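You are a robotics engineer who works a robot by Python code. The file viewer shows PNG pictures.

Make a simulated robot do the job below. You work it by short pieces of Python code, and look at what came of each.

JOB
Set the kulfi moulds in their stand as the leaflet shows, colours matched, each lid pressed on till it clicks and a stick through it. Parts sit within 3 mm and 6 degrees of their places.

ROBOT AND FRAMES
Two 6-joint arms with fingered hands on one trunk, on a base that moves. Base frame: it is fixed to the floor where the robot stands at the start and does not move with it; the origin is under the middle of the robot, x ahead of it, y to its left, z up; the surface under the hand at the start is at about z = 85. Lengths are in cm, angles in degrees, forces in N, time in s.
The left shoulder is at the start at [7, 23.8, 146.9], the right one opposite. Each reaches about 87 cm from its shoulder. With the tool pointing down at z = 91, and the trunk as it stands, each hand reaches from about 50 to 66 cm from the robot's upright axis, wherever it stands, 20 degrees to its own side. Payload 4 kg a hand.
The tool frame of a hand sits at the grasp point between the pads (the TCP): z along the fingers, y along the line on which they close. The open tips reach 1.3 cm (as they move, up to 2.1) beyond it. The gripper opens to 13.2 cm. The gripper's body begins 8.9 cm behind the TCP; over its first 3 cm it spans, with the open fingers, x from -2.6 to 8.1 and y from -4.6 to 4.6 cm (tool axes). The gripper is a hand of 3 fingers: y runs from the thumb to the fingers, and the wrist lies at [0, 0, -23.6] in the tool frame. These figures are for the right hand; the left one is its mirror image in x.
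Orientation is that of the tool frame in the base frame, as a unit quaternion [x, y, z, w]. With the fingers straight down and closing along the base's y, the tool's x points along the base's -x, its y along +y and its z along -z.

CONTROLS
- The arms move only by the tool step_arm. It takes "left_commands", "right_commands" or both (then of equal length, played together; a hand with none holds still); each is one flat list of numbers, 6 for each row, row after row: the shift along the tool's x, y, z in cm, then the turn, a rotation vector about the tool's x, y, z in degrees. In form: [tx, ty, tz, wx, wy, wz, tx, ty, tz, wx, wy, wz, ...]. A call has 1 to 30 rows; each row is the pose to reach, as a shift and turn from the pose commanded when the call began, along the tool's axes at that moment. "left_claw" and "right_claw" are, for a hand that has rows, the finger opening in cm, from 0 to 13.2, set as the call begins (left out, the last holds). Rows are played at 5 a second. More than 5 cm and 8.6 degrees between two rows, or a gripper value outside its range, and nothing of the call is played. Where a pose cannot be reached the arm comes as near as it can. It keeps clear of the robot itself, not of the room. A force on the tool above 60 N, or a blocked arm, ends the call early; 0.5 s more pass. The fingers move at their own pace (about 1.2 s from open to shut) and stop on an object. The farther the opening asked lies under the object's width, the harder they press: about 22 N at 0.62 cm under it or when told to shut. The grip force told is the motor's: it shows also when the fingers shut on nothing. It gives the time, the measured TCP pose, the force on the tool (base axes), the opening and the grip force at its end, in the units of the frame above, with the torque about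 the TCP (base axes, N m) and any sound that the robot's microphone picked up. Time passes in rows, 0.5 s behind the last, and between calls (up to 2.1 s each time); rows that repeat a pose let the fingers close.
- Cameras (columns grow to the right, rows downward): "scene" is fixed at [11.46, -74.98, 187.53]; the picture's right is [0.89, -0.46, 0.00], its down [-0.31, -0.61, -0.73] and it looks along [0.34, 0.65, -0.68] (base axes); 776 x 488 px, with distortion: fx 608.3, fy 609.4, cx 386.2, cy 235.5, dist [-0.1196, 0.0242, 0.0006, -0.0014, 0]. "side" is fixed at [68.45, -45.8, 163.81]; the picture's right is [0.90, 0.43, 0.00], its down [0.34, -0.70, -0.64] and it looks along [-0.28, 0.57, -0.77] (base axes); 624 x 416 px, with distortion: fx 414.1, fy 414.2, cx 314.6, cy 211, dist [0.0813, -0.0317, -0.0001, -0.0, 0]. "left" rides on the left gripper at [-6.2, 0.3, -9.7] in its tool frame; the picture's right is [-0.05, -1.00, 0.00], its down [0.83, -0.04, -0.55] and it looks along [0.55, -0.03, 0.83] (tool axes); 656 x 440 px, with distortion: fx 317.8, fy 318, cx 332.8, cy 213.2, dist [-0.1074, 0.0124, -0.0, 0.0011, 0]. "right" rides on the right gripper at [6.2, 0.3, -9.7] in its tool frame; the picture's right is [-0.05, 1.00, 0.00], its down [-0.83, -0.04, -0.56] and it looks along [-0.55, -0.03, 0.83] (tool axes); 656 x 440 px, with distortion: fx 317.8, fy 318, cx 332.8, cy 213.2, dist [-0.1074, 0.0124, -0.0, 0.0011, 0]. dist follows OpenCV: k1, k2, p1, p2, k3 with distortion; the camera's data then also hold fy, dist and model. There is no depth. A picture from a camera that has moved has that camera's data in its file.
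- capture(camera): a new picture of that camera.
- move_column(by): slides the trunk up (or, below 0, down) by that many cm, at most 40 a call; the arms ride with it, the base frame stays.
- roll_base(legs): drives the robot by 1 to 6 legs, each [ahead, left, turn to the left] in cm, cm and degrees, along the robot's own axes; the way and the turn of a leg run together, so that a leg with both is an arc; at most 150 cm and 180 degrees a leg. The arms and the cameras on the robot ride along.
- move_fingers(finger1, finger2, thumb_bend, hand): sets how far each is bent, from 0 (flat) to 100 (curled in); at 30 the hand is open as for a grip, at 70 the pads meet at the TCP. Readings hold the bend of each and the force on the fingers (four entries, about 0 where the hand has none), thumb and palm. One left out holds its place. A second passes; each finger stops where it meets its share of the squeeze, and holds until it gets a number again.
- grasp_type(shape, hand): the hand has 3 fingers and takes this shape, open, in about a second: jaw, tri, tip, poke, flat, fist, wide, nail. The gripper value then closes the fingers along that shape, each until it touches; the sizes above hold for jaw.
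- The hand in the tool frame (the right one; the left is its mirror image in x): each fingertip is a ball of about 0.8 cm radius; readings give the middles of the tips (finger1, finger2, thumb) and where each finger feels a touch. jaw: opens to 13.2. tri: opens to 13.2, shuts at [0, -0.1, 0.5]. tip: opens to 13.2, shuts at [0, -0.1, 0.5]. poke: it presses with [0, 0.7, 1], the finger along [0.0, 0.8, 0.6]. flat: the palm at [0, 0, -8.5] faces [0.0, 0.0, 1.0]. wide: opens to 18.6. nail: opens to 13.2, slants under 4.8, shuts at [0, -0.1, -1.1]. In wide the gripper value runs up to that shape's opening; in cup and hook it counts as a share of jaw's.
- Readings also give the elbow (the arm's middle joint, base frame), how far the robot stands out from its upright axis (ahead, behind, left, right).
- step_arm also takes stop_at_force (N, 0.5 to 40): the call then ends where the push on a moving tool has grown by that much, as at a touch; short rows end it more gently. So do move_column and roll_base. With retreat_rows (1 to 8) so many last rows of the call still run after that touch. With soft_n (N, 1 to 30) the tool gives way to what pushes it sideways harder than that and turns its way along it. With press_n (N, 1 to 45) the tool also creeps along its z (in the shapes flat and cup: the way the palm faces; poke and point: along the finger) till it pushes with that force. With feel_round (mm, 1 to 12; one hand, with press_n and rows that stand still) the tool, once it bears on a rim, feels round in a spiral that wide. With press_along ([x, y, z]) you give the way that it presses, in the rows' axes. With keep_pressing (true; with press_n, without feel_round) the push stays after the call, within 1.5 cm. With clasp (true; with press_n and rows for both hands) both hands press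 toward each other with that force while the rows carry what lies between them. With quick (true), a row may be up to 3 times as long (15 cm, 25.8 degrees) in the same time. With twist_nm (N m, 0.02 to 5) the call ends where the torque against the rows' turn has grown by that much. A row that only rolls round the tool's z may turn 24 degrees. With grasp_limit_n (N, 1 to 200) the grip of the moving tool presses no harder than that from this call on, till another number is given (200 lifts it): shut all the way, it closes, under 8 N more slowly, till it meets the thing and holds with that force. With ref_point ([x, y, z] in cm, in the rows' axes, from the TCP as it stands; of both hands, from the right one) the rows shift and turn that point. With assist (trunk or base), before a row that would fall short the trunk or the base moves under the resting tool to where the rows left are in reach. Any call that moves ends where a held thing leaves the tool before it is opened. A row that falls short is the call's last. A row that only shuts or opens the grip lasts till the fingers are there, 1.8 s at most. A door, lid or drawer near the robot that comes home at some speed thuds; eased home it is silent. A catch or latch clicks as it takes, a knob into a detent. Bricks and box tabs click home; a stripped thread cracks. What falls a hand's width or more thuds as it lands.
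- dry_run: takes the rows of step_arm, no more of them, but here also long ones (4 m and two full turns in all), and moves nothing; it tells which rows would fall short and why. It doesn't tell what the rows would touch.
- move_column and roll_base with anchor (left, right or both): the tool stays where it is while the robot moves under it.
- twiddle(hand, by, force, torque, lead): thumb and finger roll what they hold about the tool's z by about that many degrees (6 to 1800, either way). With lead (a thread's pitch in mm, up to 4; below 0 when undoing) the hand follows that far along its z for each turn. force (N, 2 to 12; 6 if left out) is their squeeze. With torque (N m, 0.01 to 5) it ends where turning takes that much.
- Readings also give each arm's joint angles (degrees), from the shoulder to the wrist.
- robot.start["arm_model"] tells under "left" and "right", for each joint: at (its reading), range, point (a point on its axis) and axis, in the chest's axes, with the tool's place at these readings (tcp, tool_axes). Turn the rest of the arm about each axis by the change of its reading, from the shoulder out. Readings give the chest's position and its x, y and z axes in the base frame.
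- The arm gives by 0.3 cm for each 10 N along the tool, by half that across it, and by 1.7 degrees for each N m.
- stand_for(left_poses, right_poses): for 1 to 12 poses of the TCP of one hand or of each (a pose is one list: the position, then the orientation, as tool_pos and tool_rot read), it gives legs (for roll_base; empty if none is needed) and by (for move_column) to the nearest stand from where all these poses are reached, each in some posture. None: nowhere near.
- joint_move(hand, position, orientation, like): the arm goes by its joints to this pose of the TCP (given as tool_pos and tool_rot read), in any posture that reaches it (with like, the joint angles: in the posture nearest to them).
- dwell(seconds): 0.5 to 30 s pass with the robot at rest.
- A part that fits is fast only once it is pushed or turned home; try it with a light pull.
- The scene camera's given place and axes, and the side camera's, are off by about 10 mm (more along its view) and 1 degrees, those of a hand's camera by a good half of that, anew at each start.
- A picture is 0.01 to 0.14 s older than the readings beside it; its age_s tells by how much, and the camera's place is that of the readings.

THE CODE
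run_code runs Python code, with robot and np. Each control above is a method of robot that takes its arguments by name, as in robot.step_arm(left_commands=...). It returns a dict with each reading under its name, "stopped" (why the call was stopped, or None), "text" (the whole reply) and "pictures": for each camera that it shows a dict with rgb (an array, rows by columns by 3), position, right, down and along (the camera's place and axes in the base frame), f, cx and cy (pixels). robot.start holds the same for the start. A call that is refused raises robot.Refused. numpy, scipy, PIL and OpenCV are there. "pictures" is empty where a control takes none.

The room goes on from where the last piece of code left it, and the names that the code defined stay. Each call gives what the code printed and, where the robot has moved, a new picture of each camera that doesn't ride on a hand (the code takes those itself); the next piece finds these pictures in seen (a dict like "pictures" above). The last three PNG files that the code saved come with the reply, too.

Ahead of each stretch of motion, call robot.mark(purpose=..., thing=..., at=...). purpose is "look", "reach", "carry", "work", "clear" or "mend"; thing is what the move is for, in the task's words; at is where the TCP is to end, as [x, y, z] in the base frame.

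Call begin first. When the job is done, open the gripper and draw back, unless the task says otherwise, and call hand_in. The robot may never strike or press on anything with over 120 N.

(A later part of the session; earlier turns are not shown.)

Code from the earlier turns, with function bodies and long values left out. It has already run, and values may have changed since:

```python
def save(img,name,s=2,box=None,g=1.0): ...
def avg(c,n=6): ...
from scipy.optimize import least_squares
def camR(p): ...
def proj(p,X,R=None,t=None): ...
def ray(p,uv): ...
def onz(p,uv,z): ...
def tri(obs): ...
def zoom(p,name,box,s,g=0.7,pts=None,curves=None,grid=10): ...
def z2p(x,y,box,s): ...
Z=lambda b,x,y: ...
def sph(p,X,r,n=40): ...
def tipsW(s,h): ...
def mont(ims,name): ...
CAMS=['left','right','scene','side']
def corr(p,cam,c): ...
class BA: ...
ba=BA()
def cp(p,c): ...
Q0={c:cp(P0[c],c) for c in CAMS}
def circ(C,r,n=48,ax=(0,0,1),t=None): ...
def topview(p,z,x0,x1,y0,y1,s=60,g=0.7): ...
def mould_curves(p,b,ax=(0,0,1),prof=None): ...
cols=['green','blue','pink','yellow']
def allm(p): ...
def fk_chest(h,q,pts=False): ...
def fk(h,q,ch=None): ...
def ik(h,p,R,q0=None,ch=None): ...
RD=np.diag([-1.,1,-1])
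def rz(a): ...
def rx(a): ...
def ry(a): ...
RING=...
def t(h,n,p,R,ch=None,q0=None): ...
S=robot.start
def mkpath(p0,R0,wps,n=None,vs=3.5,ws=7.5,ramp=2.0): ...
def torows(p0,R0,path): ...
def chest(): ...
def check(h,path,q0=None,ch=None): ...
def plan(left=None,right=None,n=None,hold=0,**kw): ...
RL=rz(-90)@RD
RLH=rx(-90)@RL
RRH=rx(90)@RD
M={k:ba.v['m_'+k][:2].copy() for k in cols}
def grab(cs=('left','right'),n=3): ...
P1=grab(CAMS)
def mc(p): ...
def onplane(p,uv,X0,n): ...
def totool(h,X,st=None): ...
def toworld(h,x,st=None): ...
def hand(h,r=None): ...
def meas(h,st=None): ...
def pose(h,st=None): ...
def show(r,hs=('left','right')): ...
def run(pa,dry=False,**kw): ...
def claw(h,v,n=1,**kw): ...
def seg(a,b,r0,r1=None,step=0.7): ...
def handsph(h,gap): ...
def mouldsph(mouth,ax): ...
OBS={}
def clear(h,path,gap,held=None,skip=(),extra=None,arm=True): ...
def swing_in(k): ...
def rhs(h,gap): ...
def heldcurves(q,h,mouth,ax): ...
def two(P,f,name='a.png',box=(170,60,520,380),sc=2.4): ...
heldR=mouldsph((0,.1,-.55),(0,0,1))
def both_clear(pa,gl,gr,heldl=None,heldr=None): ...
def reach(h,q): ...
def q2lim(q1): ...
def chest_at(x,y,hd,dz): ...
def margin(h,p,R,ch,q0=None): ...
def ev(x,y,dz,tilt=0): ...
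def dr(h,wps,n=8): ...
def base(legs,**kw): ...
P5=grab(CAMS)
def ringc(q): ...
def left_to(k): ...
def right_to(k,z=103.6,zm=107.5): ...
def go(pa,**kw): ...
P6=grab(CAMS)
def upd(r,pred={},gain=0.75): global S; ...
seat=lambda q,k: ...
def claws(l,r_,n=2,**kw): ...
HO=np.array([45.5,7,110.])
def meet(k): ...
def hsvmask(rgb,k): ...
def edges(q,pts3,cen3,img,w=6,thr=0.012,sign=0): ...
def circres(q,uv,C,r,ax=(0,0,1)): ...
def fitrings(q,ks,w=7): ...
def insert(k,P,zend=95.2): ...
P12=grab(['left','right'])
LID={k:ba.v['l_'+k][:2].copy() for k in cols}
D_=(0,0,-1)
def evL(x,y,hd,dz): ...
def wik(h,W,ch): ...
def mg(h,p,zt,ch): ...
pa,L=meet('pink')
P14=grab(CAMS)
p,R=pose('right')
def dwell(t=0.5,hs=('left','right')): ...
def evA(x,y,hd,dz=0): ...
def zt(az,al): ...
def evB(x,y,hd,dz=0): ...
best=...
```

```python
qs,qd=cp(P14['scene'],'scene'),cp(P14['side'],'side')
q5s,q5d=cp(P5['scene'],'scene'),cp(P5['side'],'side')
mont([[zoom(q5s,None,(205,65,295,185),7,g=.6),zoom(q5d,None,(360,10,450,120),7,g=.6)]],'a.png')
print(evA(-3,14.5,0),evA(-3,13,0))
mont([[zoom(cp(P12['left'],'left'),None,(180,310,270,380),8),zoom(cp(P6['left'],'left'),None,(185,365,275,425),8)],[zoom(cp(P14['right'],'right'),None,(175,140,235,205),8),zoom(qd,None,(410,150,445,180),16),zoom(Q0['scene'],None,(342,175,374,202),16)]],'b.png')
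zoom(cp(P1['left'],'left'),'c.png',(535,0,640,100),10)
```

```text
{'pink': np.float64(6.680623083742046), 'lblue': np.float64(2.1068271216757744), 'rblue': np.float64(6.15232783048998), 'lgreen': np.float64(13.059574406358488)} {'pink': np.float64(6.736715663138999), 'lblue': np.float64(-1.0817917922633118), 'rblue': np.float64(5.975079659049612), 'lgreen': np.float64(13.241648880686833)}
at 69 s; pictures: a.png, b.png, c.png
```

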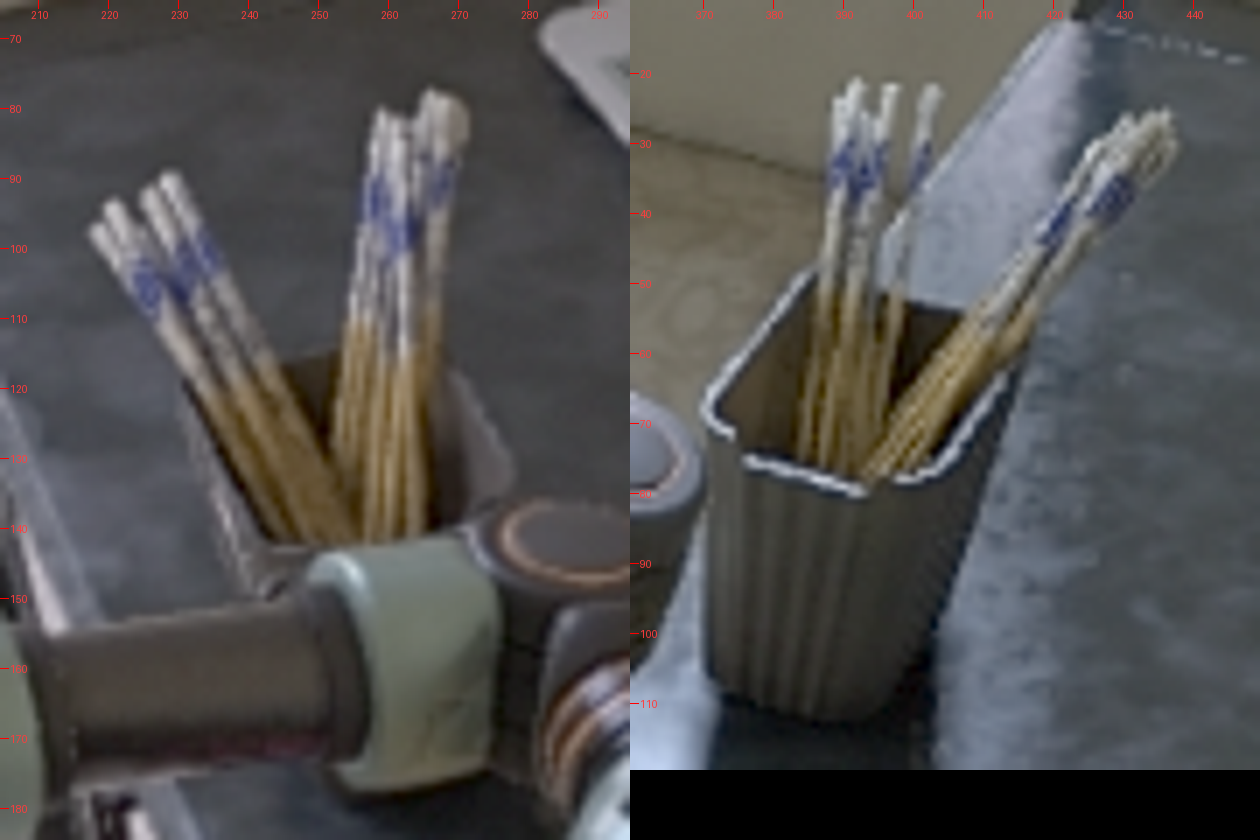

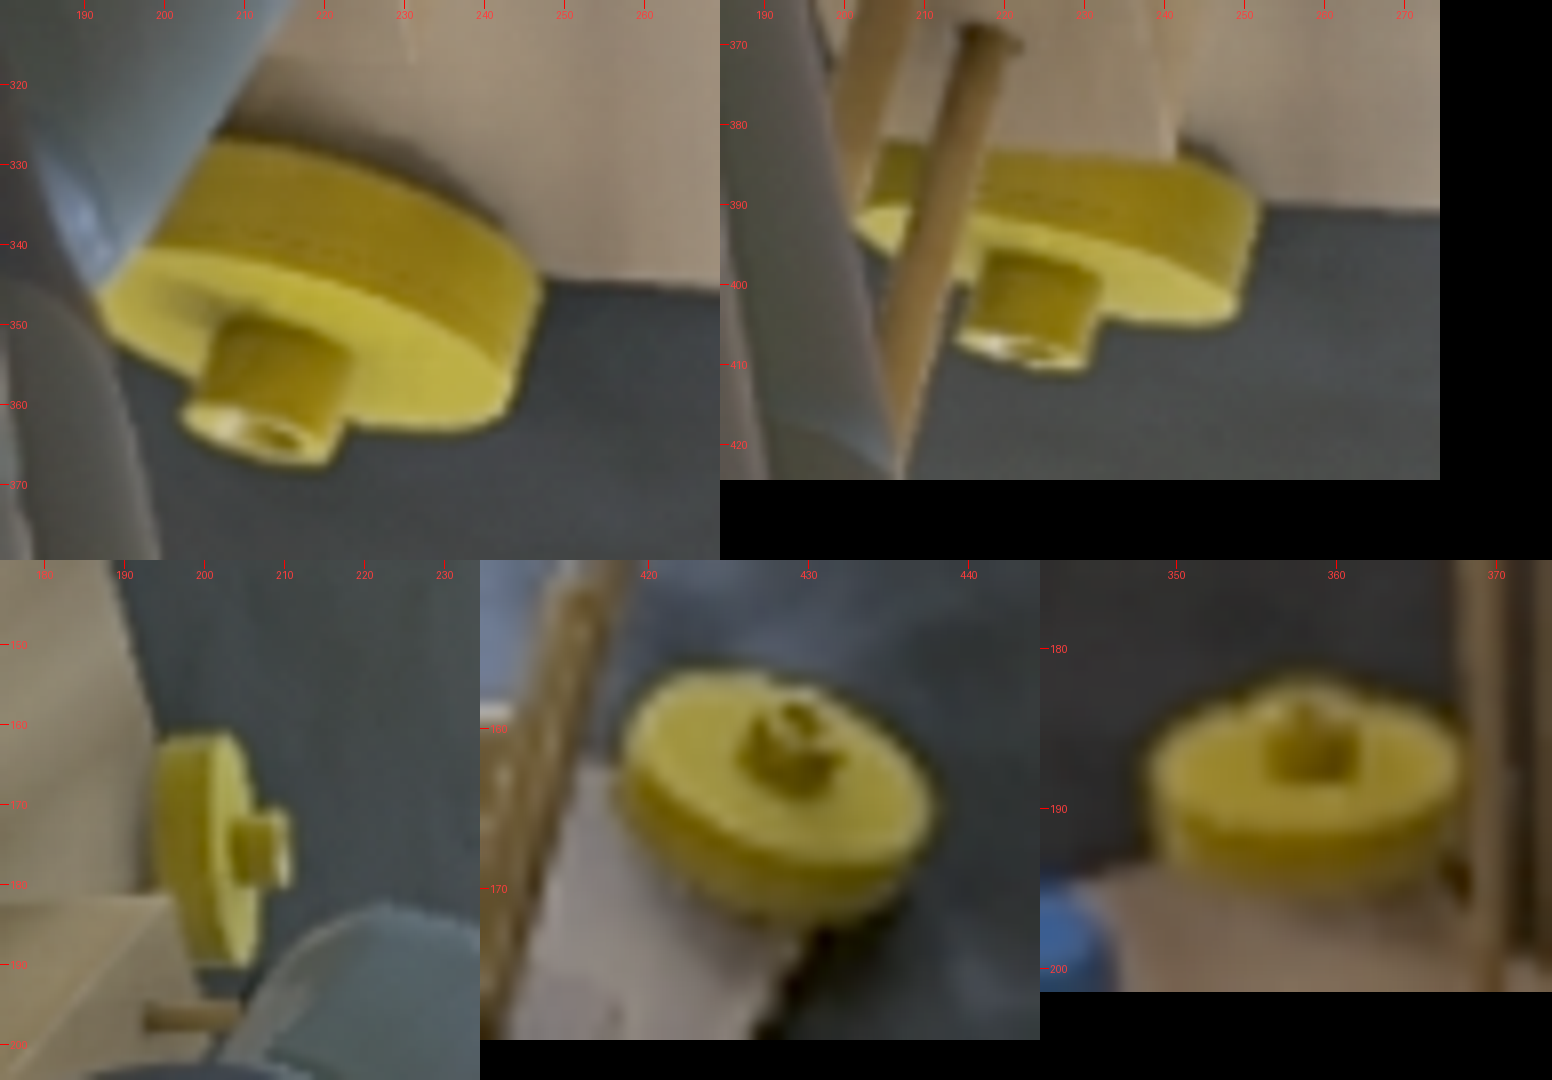

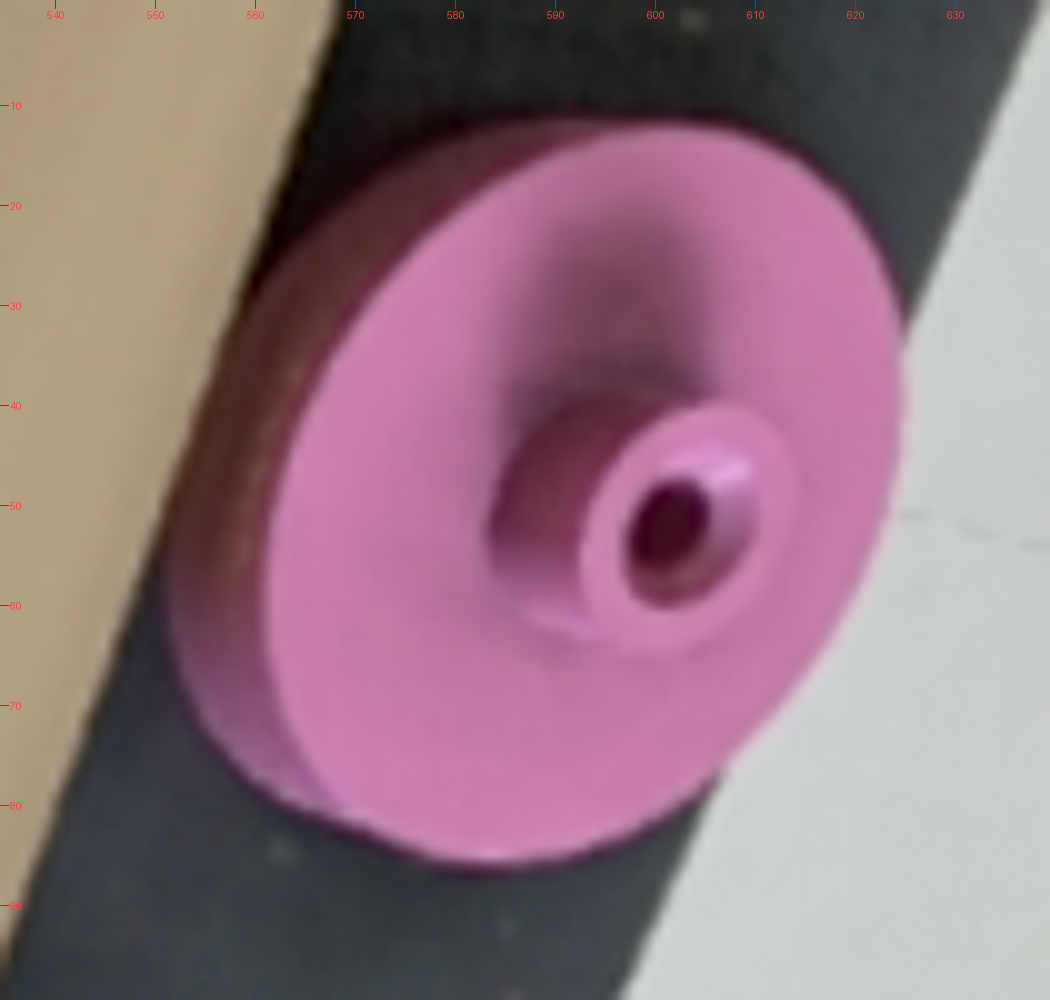

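```python
for a,b in [((218,97),(389,23.5)),((229,90),(403,22.5)),((267,78),(435,27)),((259,81),(430,27)),((277,131),(404,76.5)),((241.5,142),(370.3,68))]:print(tri([(q5s,a),(q5d,b)]))
q=cp(P1['left'],'left');B=((535,0),10)
top=np.array([Z(B,*a) for a in[(680,123),(800,160),(870,240),(905,400),(880,540),(800,680),(700,790),(600,848),(490,866),(380,838),(300,760),(263,600),(290,440),(400,260),(540,155)]])
bot=np.array([Z(B,*a) for a in[(165,560),(190,700),(260,790),(200,410),(300,235),(430,145)]])
kt=np.array([Z(B,*a) for a in[(715,400),(780,430),(801,490),(760,600),(650,652),(590,610),(580,550),(620,455)]])
kb=np.array([Z(B,*a) for a in[(486,520),(510,600),(520,440)]])
ho=np.array([Z(B,*a) for a in[(705,443),(759,495),(730,575),(665,608),(622,550),(650,475)]])
def f(x):
    cx,cy,r,h1,h2,rk,rh=x;C=lambda z:np.array([cx,cy,z])
    return np.r_[circres(q,top,C(85+h1),r),circres(q,bot,C(85.),r),circres(q,kt,C(85+h2),rk),circres(q,kb,C(85+h1),rk),circres(q,ho,C(85+h2),rh)]
o=least_squares(f,[34.4,20.6,2.3,1.3,2.2,.7,.4]);print(o.x,np.abs(o.fun).max())
RLID,HL,HK,RK,RH=o.x[2:]
def lidc(q,C,ax=(0,0,1),n=32):
    C=np.array(C,float);ax=np.array(ax,float)
    return [proj(q,circ(C+ax*h,r,n,ax)) for h,r in[(0,RLID),(HL,RLID),(HK,RK)]]
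# yellow lid
V=[(cp(P12['left'],'left'),((180,310),8),(0,0),[(140,250),(250,258),(350,290),(450,345),(512,405),(470,430),(380,428),(180,378),(100,305)],[(220,137),(330,152),(430,190),(510,245),(543,285)],[(182,413),(240,408),(310,435),(335,460),(280,464),(210,443)]),
(cp(P14['right'],'right'),((175,140),8),(0,560),[(226,735),(212,780),(214,850),(225,930),(245,967),(262,920),(253,790)],[(160,745),(155,800),(165,880)],[(281,810),(290,840),(286,886),(275,850)]),
(qd,((410,150),16),(480,560),[(624,735),(660,682),(730,671),(870,718),(932,800),(900,850),(830,865),(730,838),(650,785)],[(660,850),(740,905),(830,928),(890,910)],[])]
def axv(a,b):v=np.array([a,b,1.]);return v/np.linalg.norm(v)
def f(x):
    C=x[:3];ax=axv(*x[3:5]);o=[]
    for i,(q,B,o0,tp,bt,k_) in enumerate(V):
        sh=x[5+2*i:7+2*i];o.append(sh/(1.5 if i<2 else .4))
        for pts,h,r in[(tp,HL,RLID),(bt,0,RLID),(k_,HK,RK)]:
            if pts:
                uv=np.array([Z(B,a-o0[0],b-o0[1]) for a,b in pts])+sh;cv_=proj(q,circ(C+ax*h,r,400,ax))
                o.append(np.linalg.norm(uv[:,None]-cv_[None],axis=2).min(1)/.5)
    return np.concatenate(o)
o=least_squares(f,np.r_[61.3,37.5,85.8,.1,.25,np.zeros(6)],diff_step=None,x_scale=[1,1,1,.1,.1]+[5]*6);print(o.x,o.cost)
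YC=o.x[:3];YA=axv(*o.x[3:5]);print(YC,YA,np.degrees(np.arccos(YA[2])))
ims=[zoom(v[0],None,(v[1][0][0],v[1][0][1],v[1][0][0]+w,v[1][0][1]+h_),v[1][1],curves=lidc(v[0],YC,YA)) for v,(w,h_) in zip(V,[(80,70),(60,65),(35,30)])]
mont([ims,[zoom(Q0['scene'],None,(342,175,374,202),16,curves=lidc(Q0['scene'],YC,YA)),zoom(Q0['left'],None,(245,0,325,40),10,curves=lidc(Q0['left'],YC,YA))]],'a.png')
```

```text
(array([ 36.69,  71.48, 102.81]), [array([0. , 0.1]), array([ 0. , -0.1])])
(array([ 40.27,  73.33, 102.99]), [array([0. , 0.1]), array([ 0., -0.])])
(array([ 50.17,  69.67, 105.63]), [array([0.1, 0.6]), array([ 0.3, -0.6])])
(array([ 48.45,  71.89, 104.16]), [array([0. , 0.3]), array([ 0.1, -0.3])])
(array([47.26, 56.13, 97.7 ]), [array([0.1, 0.5]), array([ 0.2, -0.5])])
(array([37.54, 55.63, 97.86]), [array([0., 0.]), array([ 0., -0.])])
[34.17 20.63  2.49  1.17  2.2   0.81  0.53] 0.6544408384914492
[61.51 37.77 85.84  0.14  0.21 -1.33 -1.17  0.01 -2.54  0.05 -0.2 ] 26.998741144455604
[61.51 37.77 85.84] [0.13 0.2  0.97] 14.07333469703317
at 69 s; pictures: a.png
```

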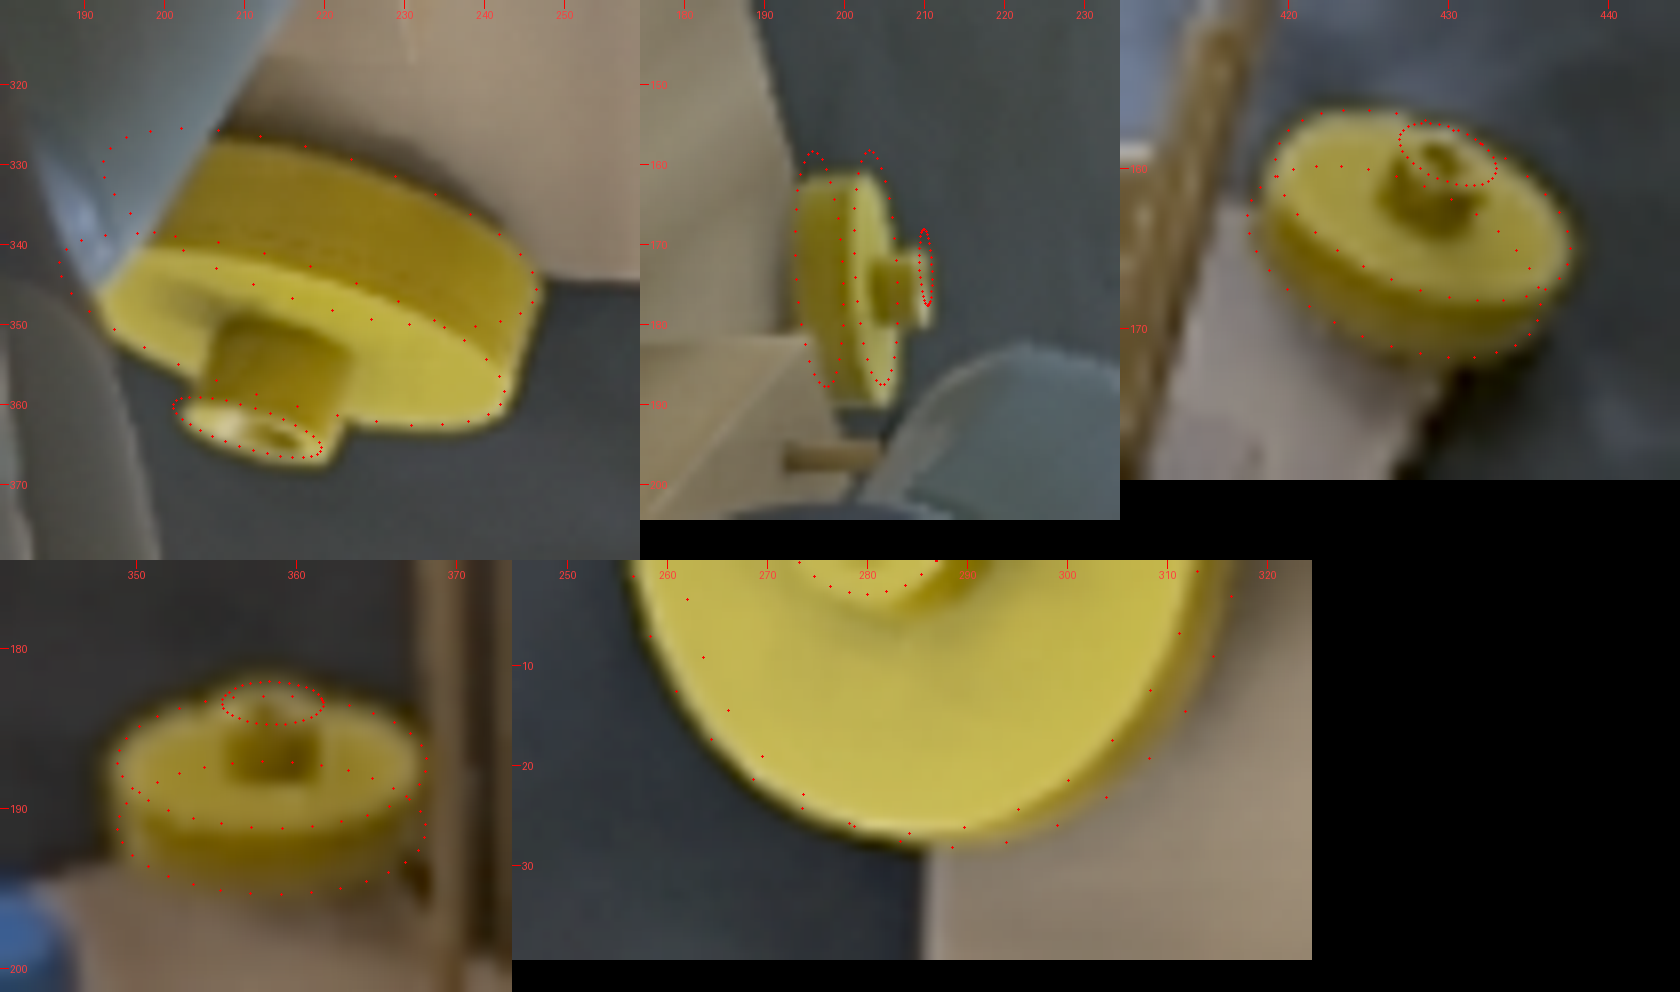

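```python
OBS['holder']=np.vstack([seg([42.4,61,87],[42.4,61,93],6.5),seg([39,57,97],[46,57,97],1.5),seg([42,64,98],[42,71,103],6)])
def evB(x,y,hd,dz=0,st=True):
    ch=chest_at(x,y,hd,dz);o={}
    for k in['green','pink']:o['l'+k]=min(mg('left',[*LID[k],z],D_,ch) for z in(86.4,91))
    for k in['yellow','pink','green']:o['r'+k]=min(mg('left',[*RING[k],z],D_,ch) for z in(95.8,99.5))
    return o
def evS(x,y,hd,dz=0,al=12):
    ch=chest_at(x,y,hd,dz);o={}
    o['st']=max((min(mg('left',[*ba.v[k][:2],z],zt(az,al),ch) for k in('s1','s4') for z in(99.7,112)),az) for az in range(-40,41,10))
    for k in cols:o[k]=max((min(mg('left',[*RING[k],z],zt(az,al),ch) for z in(100,112)),az) for az in range(-90,1,15))
    return o
for dz in(0,2):
    best=[(min(o.values()),x,y,hd,o) for x in range(-12,1,2) for y in range(-20,20,2) for hd in range(-51,-14,3) for o in[evB(x,y,hd,dz)]]
    for b in sorted(best,key=lambda b:-b[0])[:8]:print(dz,np.round(b[:4],1),' '.join('%s %.1f'%kv for kv in b[4].items()),'|',' '.join('%s %.1f@%d'%(k,*v) for k,v in evS(*b[1:4],dz).items()))
YT=YC+YA*1.25
best=[(min(mg('left',YT+YA*d,-YA,chest_at(x,y,hd,0)) for d in(0,6)),x,y,hd) for x in(-4,-2,0) for y in range(0,20,4) for hd in range(-40,1,10)]
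print([np.round(b,1).tolist() for b in best if b[0]>2])
```

```text
0 [  6.7  -6.  -10.  -24. ] lgreen 6.7 lpink 6.9 ryellow 8.7 rpink 11.0 rgreen 6.7 | st 11.9@40 green 13.8@-75 blue 14.5@-90 pink 15.6@-60 yellow 13.8@-75
0 [  6.6  -6.   -8.  -24. ] lgreen 6.6 lpink 7.9 ryellow 7.5 rpink 9.8 rgreen 7.1 | st 11.9@40 green 15.0@-75 blue 14.5@-90 pink 15.6@-60 yellow 13.8@-60
0 [  6.6  -6.   -6.  -24. ] lgreen 6.7 lpink 8.9 ryellow 6.6 rpink 8.3 rgreen 7.6 | st 11.8@40 green 15.0@-75 blue 14.4@-90 pink 15.6@-60 yellow 14.1@-60
0 [  6.4  -8.   -8.  -27. ] lgreen 6.4 lpink 7.1 ryellow 9.3 rpink 8.7 rgreen 7.6 | st 12.5@40 green 13.5@-75 blue 13.5@-90 pink 14.8@-60 yellow 14.3@-60
0 [  6.4  -8.   -8.  -24. ] lgreen 6.8 lpink 9.3 ryellow 7.0 rpink 6.4 rgreen 8.3 | st 13.1@40 green 14.6@-75 blue 13.9@-75 pink 14.0@-45 yellow 15.1@-60
0 [  6.3  -8.   -6.  -27. ] lgreen 6.3 lpink 8.2 ryellow 7.4 rpink 7.2 rgreen 8.0 | st 12.5@40 green 14.6@-75 blue 13.4@-90 pink 14.7@-60 yellow 14.6@-60
0 [  6.3  -6.  -10.  -21. ] lgreen 6.8 lpink 9.1 ryellow 6.3 rpink 9.0 rgreen 7.4 | st 12.5@40 green 15.3@-75 blue 13.5@-90 pink 14.8@-60 yellow 14.3@-60
0 [  5.9 -10.   -6.  -30. ] lgreen 6.1 lpink 7.3 ryellow 6.6 rpink 5.9 rgreen 8.7 | st 13.1@40 green 13.1@-75 blue 13.9@-75 pink 14.1@-45 yellow 15.2@-60
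2 [  6.9  -6.   -6.  -27. ] lgreen 6.9 lpink 7.7 ryellow 8.6 rpink 8.7 rgreen 9.2 | st 12.4@40 green 15.1@-75 blue 13.2@-90 pink 14.5@-60 yellow 14.5@-60
2 [  6.8  -6.   -8.  -27. ] lgreen 6.9 lpink 6.8 ryellow 10.2 rpink 10.0 rgreen 8.8 | st 12.5@40 green 14.0@-75 blue 13.3@-90 pink 14.6@-60 yellow 14.2@-60
2 [  6.8  -6.   -8.  -24. ] lgreen 6.8 lpink 8.7 ryellow 7.8 rpink 7.9 rgreen 9.4 | st 13.0@40 green 14.4@-75 blue 13.8@-75 pink 13.9@-45 yellow 14.9@-60
2 [  6.7  -8.   -6.  -30. ] lgreen 6.7 lpink 7.1 ryellow 7.9 rpink 7.6 rgreen 9.7 | st 13.1@40 green 13.6@-75 blue 13.8@-75 pink 14.0@-45 yellow 15.0@-60
2 [  6.4  -6.   -4.  -27. ] lgreen 7.0 lpink 8.6 ryellow 6.4 rpink 7.0 rgreen 9.7 | st 12.5@40 green 15.3@-75 blue 13.4@-75 pink 14.3@-60 yellow 14.9@-60
2 [  6.3  -4.  -10.  -24. ] lgreen 7.0 lpink 6.5 ryellow 6.3 rpink 12.0 rgreen 8.0 | st 12.0@40 green 14.2@-75 blue 14.3@-90 pink 15.4@-60 yellow 13.6@-75
2 [  6.1  -6.   -6.  -24. ] lgreen 8.1 lpink 9.5 ryellow 6.1 rpink 6.2 rgreen 9.9 | st 13.0@40 green 14.5@-75 blue 13.9@-75 pink 14.1@-45 yellow 15.3@-60
2 [  6.  -4.  -6. -27.] lgreen 6.0 lpink 6.6 ryellow 6.5 rpink 11.4 rgreen 8.2 | st 11.3@40 green 14.2@-75 blue 15.0@-90 pink 14.8@-60 yellow 14.0@-75
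[[3.2, -4.0, 12.0, -40.0], [6.1, -4.0, 16.0, -40.0], [4.2, -2.0, 8.0, -40.0], [7.4, -2.0, 12.0, -40.0], [4.1, -2.0, 12.0, -30.0], [8.5, -2.0, 16.0, -40.0], [6.2, -2.0, 16.0, -30.0], [4.1, 0.0, 4.0, -40.0], [6.1, 0.0, 8.0, -40.0], [5.7, 0.0, 8.0, -30.0], [6.7, 0.0, 12.0, -40.0], [8.0, 0.0, 12.0, -30.0], [2.6, 0.0, 12.0, -20.0], [7.6, 0.0, 16.0, -40.0], [9.5, 0.0, 16.0, -30.0], [4.5, 0.0, 16.0, -20.0]]
at 69 s; pictures: none, as the robot has not moved
```

```python
B=((140,400),6)
print(onz(Q0['scene'],[Z(B,*a) for a in[(160,410),(400,305),(600,225),(680,215),(780,245),(850,310),(900,420),(943,520)]],16.5))
print('edge',onz(Q0['scene'],[Z(B,*a) for a in[(1080,10),(1318,510)]],85))
for z in(0,10):print('foot',z,onz(Q0['scene'],[Z(B,*a) for a in[(930,20),(1060,340),(1120,500)]],z))
zoom(qs,'a.png',(170,150,400,488),4,g=.5,curves=[proj(qs,[[x,y,z] for y in range(-40,70,2)]) for x,z in[(30,0),(33,10),(31.5,85)]],grid=20)
```

```text
[[-9.34 25.59 16.5 ]
 [ 3.05 25.89 16.5 ]
 [13.52 25.7  16.5 ]
 [17.37 24.44 16.5 ]
 [21.38 20.61 16.5 ]
 [23.3  15.71 16.5 ]
 [23.42  9.17 16.5 ]
 [23.41  3.5  16.5 ]]
edge [[ 28.76 -13.98  85.  ]
 [ 28.4  -32.14  85.  ]]
foot 0 [[35.   39.35  0.  ]
 [34.01 17.64  0.  ]
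 [33.3   7.85  0.  ]]
foot 10 [[33.75 33.28 10.  ]
 [32.82 12.74 10.  ]
 [32.14  3.48 10.  ]]
at 69 s; pictures: a.png
```

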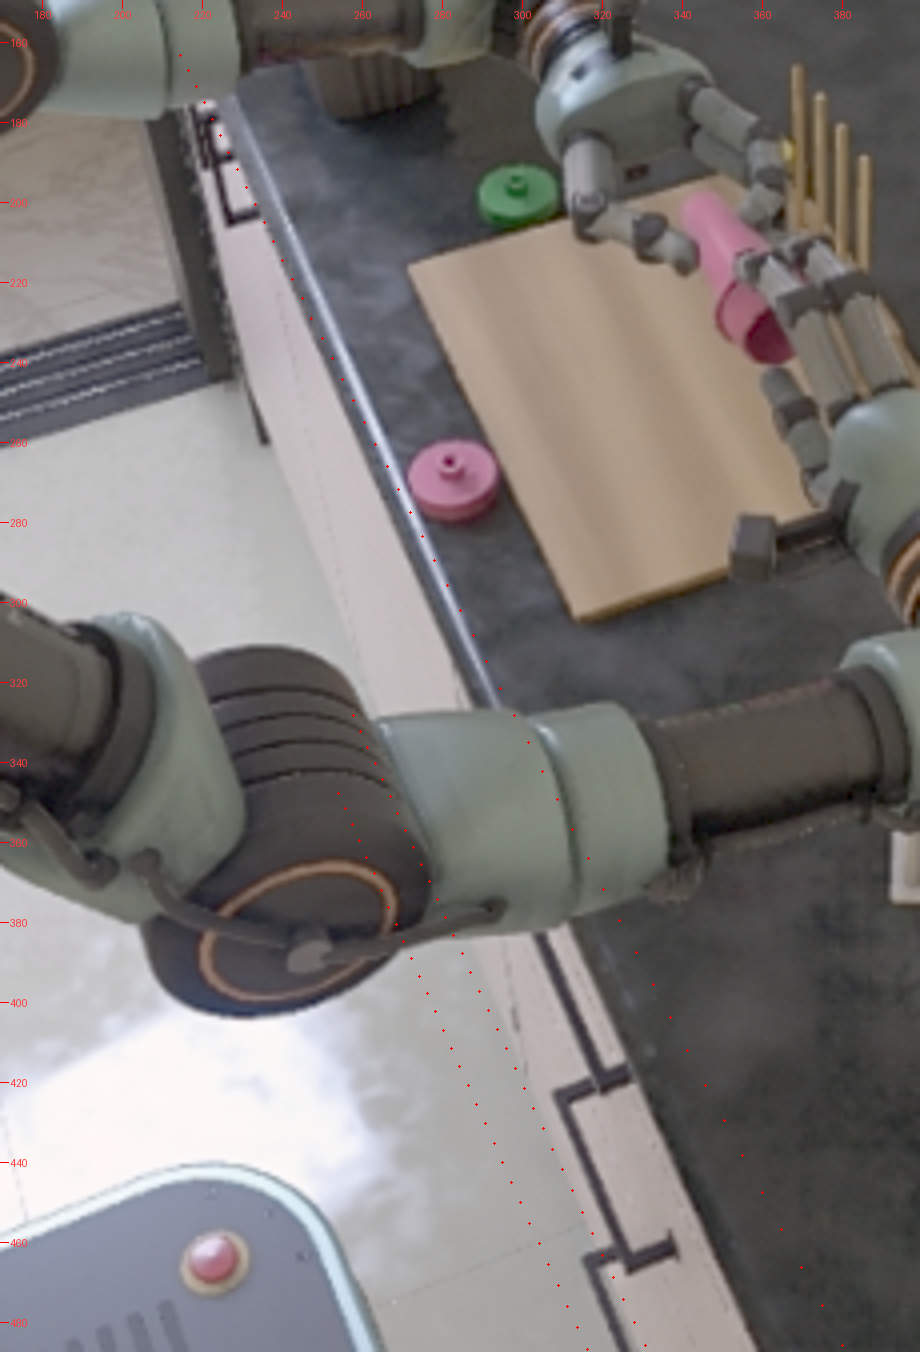

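```python
robot.mark(purpose='carry',thing='pink mould',at=[*map(float,RING['pink']),95.6])
base([[5.3,13.9,0]])
pl,_=pose('left');pr,_=pose('right');x,y=RING['pink']
WAITL=np.array([47,41,105.])
pa=plan(left=[(pl+[0,3,0],RLH),([48.5,33,108],rx(-40)@RL),(WAITL,RL)],right=[(pr+[0,-3.5,0],RRH),([56.5,-5.5,109.5],rx(40)@RD),([x,y-.1,103.6],RD)])
clear('left',pa['left'],4.6);clear('right',pa['right'],3.4,heldR);both_clear(pa,4.6,3.4,None,heldR);run(pa,dry=True)
```

```text
t 71.1 stopped None
  left [ 50.85  21.3  110.  ] est [ 50.85  21.3  110.  ] z [-0.004, -1.0, 0.002] F [-0.1, 0.3, 0.4] T [0.01, 0.0, 0.01] gap 4.5 grip 0.1 q [ 24.   5.   0.  55.  94. -93. -11.]
  right [ 50.85  14.5  109.96] est [ 50.85  14.5  109.96] z [-0.004, 1.0, -0.006] F [-0.5, 0.3, 0.2] T [0.03, 0.03, 0.01] gap 3.35 grip 14.2 q [  24.    2.    0.   55.   91.  -91. -100.]
[-2.64, 16.1, -0.0] [-2.39, 16.49, 146.81] [[1.0, -0.0003, -0.0033], [0.0003, 1.0, -0.0009], [0.0033, 0.0009, 1.0]]
  clear left zmin 103.3 {}
  clear right zmin 93.9 {'ringpink': (np.float64(1.4), 14, [0.0, 0.0, 9.0])}
  between hands [ 1.1  3.4  8.8 13.  16.4 19.5 22.5 25.6 28.9 32.5 36.2 38.2 38.6 39.  39.2 39.3]
  left n 16 maxerr 0.42 bad [13, 14, 15] qmin [  18.    2.    0.   51.    2. -115.  -12.] qmax [ 26.  15.   0.  98.  97. -94.  13.]
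  right n 16 maxerr 0.00 bad [] qmin [  25.    3.    0.   52.    3. -105. -102.] qmax [ 41.  17.   0.  64.  95. -92. -88.]
['left hand would fall short: row 14, 15, 16 (row 14: joint 5 at its end (1 is at the shoulder); short by 1.4 cm and 7.0 degrees; no clear posture reaches the last pose from here; it does with the base -7.1 cm ahead and 7.1 to the left; it does with the tool turned by [11.0, -11.0, 0.0] degrees about the base axes; with assist the robot looks for a place from which the rows are in reach)']
at 71 s; pictures: scene, side
```

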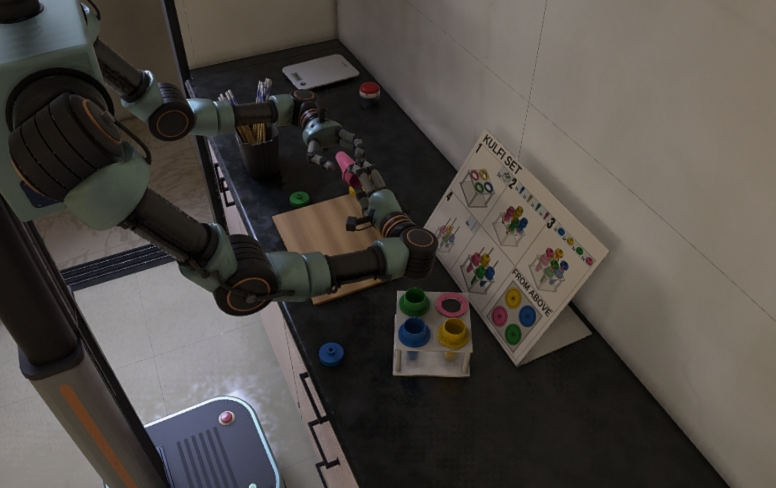

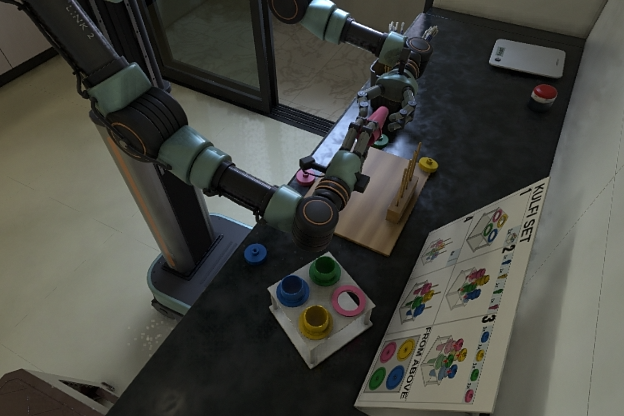

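```python
WAITL=np.array([49.5,41,104.])
pa=plan(left=[(pl+[0,3,0],RLH),([50,33,107.5],rx(-40)@RL),(WAITL,RL)],right=[(pr+[0,-3.5,0],RRH),([56.5,-5.5,109.5],rx(40)@RD),([x,y-.1,103.6],RD)])
go(pa)
P15=grab(['left','right'])
two(P15,lambda q:heldcurves(q,'right',(0,.1,-.6),(0,0,1))+ringc(q)+lidc(q,[*LID['green'],85]),box=(100,0,560,440),sc=2)
```

```text
t 75.4 stopped None
  left [ 49.46  40.56 103.96] est [ 49.46  40.56 103.96] z [-0.004, -0.001, -1.0] F [0.3, 0.3, 0.1] T [0.01, -0.02, 0.02] gap 4.5 grip 0.0 q [  22.    1.    0.   91.    1. -113.    0.]
  right [ 59.19 -11.05 103.63] est [ 59.18 -11.04 103.62] z [0.002, -0.002, -1.0] F [-0.1, -0.4, -0.2] T [0.01, 0.0, 0.01] gap 3.34 grip 13.6 q [  41.    4.    0.   60.    3. -101.  -92.]
at 75 s; pictures: scene, side, a.png
```

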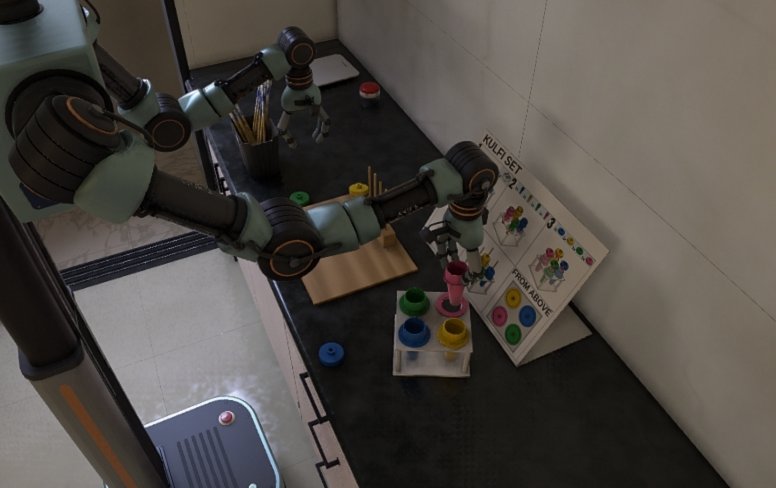

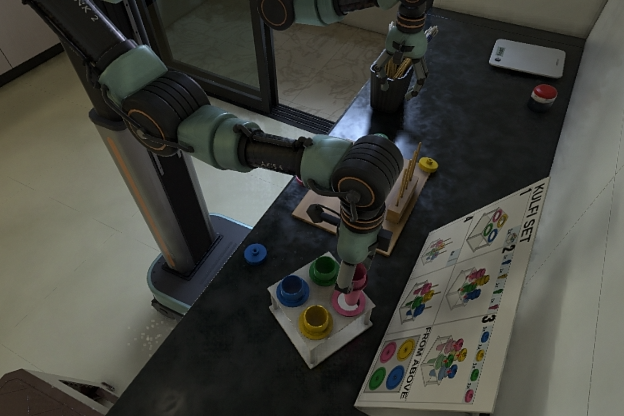

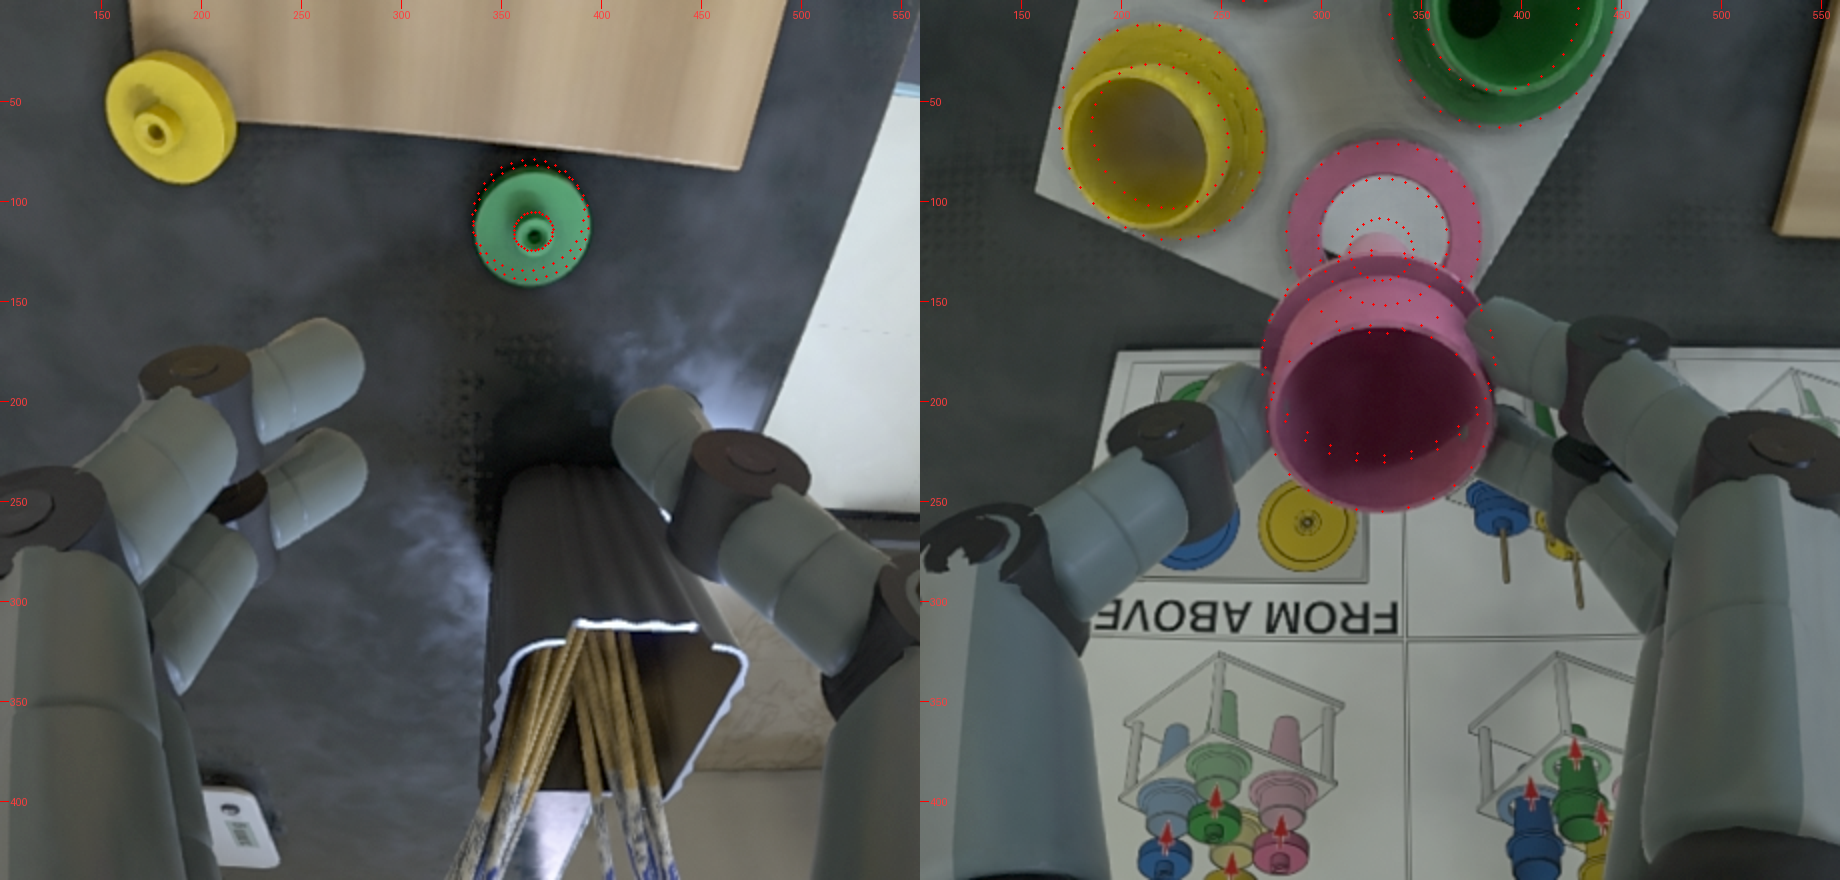

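```python
P16=insert('pink',P15)
```

```text
off [-0.11  0.07]
t 79.5 stopped stopped in row 9 (right hand): the force on the tool changed by as much as was asked; the commanded pose now lies on the row's line, as far along as the tool got
  right [ 59.16 -10.99  95.75] est [ 59.16 -10.99  95.75] z [-0.004, 0.0, -1.0] F [0.1, -0.6, 1.1] T [0.01, 0.03, -0.01] gap 3.44 grip 14.1 q [ 41.   4.   0.  45.   3. -86. -92.]
  extra {'stopped in row 9 (right hand)': "the force on the tool changed by as much as was asked; the commanded pose now lies on the row's line, as far along as the tool got"}
at 79 s; pictures: scene, side, a.png
```

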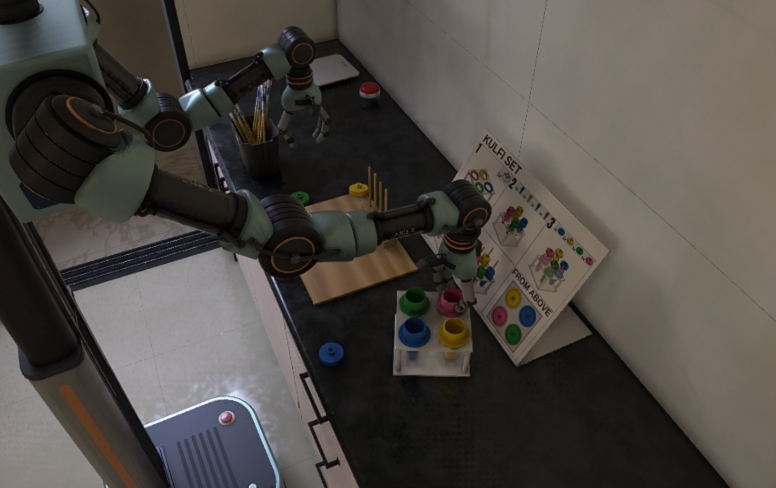

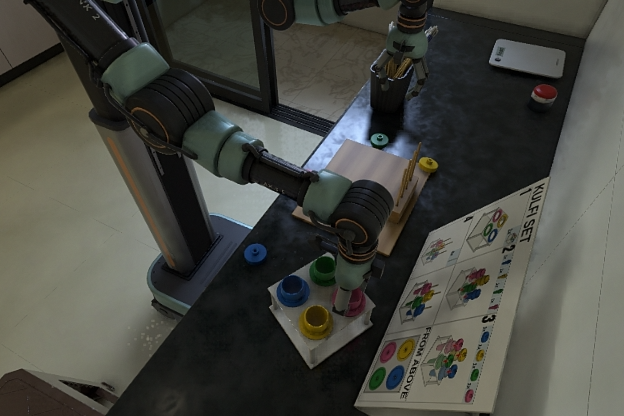

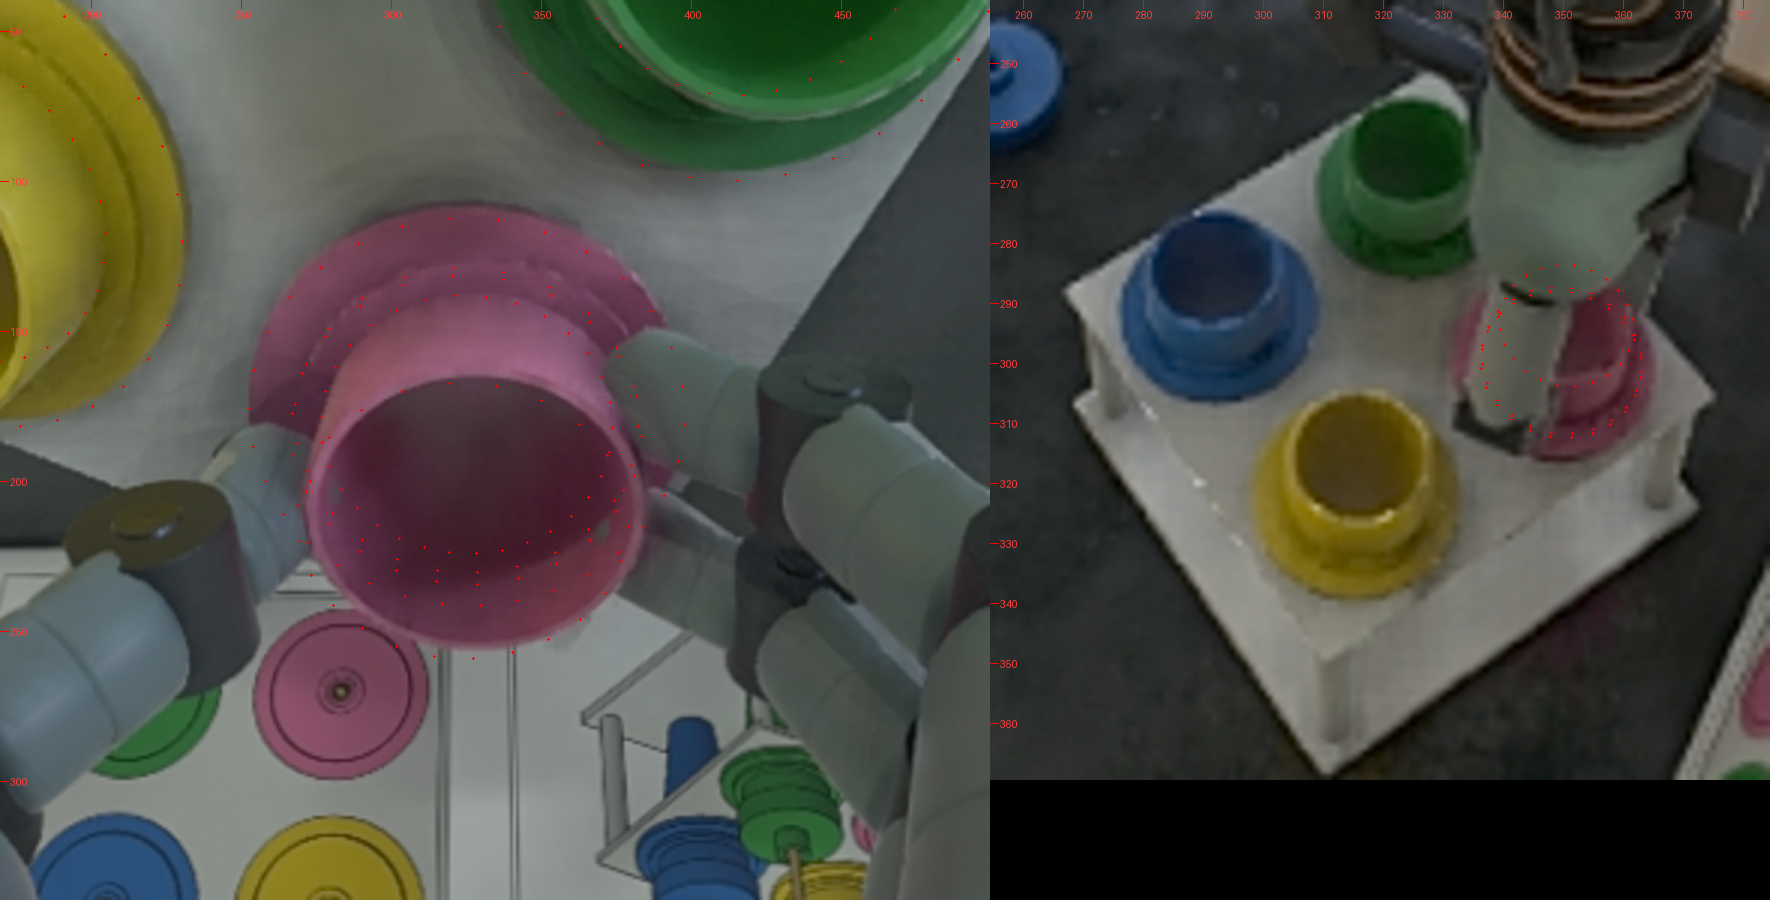

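```python
claw('right',5.3)
OBS['ppink']=mouldsph([*RING['pink'],96.3],(0,0,-1))
pr,_=pose('right');x,y=LID['blue']
robot.mark(purpose='reach',thing='blue lid',at=[float(x),float(y),86.3])
pa=plan(right=[(pr+[-.3,0,3.8],RD),([52,-9,99.8],RD),([43,-6.5,97.5],ry(-3)@RD),([x+.8,y-.2,92],RD),([x,y-.1,88.8],RD)])
clear('right',pa['right'],6.4);go(pa,right_claw=6.4)
P17=grab(['right','side'])
q=cp(P17['right'],'right');zoom(q,'a.png',(170,40,500,340),4,curves=lidc(q,[*LID['blue'],85]),grid=50)
```

```text
t 80.8 stopped None
  right [ 59.17 -10.95  95.72] est [ 59.17 -10.96  95.73] z [-0.002, 0.0, -1.0] F [-0.1, 0.5, 0.9] T [-0.02, -0.03, 0.01] gap 5.28 grip 0.0 q [ 41.   3.   0.  45.   2. -86. -92.]
  extra {'left_mean force': [0.01, 0.09, 0.01], 'right_mean force': [0.01, -0.08, 0.15]}
  tips [[1.23, 3.39, 0.52], [-1.24, 3.38, 0.51], [0.0, -3.59, 0.39]] ff [0.0, 0.0, 0.0, 0.0, 0.0, 0.0] {}
  clear right zmin 87.5 {'ringgreen': (np.float64(2.3), 0, [1.0, 4.0, 1.0]), 'ringpink': (np.float64(1.4), 0, [0.0, -4.0, 1.0]), 'ringyellow': (np.float64(1.6), 0, [0.0, -4.0, 1.0]), 'pblue': (np.float64(1.6), 5, [0.0, -4.0, 1.0]), 'pyellow': (np.float64(1.4), 0, [0.0, -5.0, -1.0]), 'pgreen': (np.float64(2.2), 3, [1.0, 4.0, 1.0]), 'ppink': (np.float64(1.3), 0, [0.0, -4.0, 1.0])}
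t 83.6 stopped None
  right [34.64 -5.39 88.61] est [34.7  -5.41 88.66] z [0.0, 0.0, -1.0] F [0.2, 0.9, -0.9] T [0.0, 0.02, 0.0] gap 6.36 grip 0.1 q [ -8.  -4.   0.  99.  -4. -91. -91.]
at 84 s; pictures: scene, side, a.png
```

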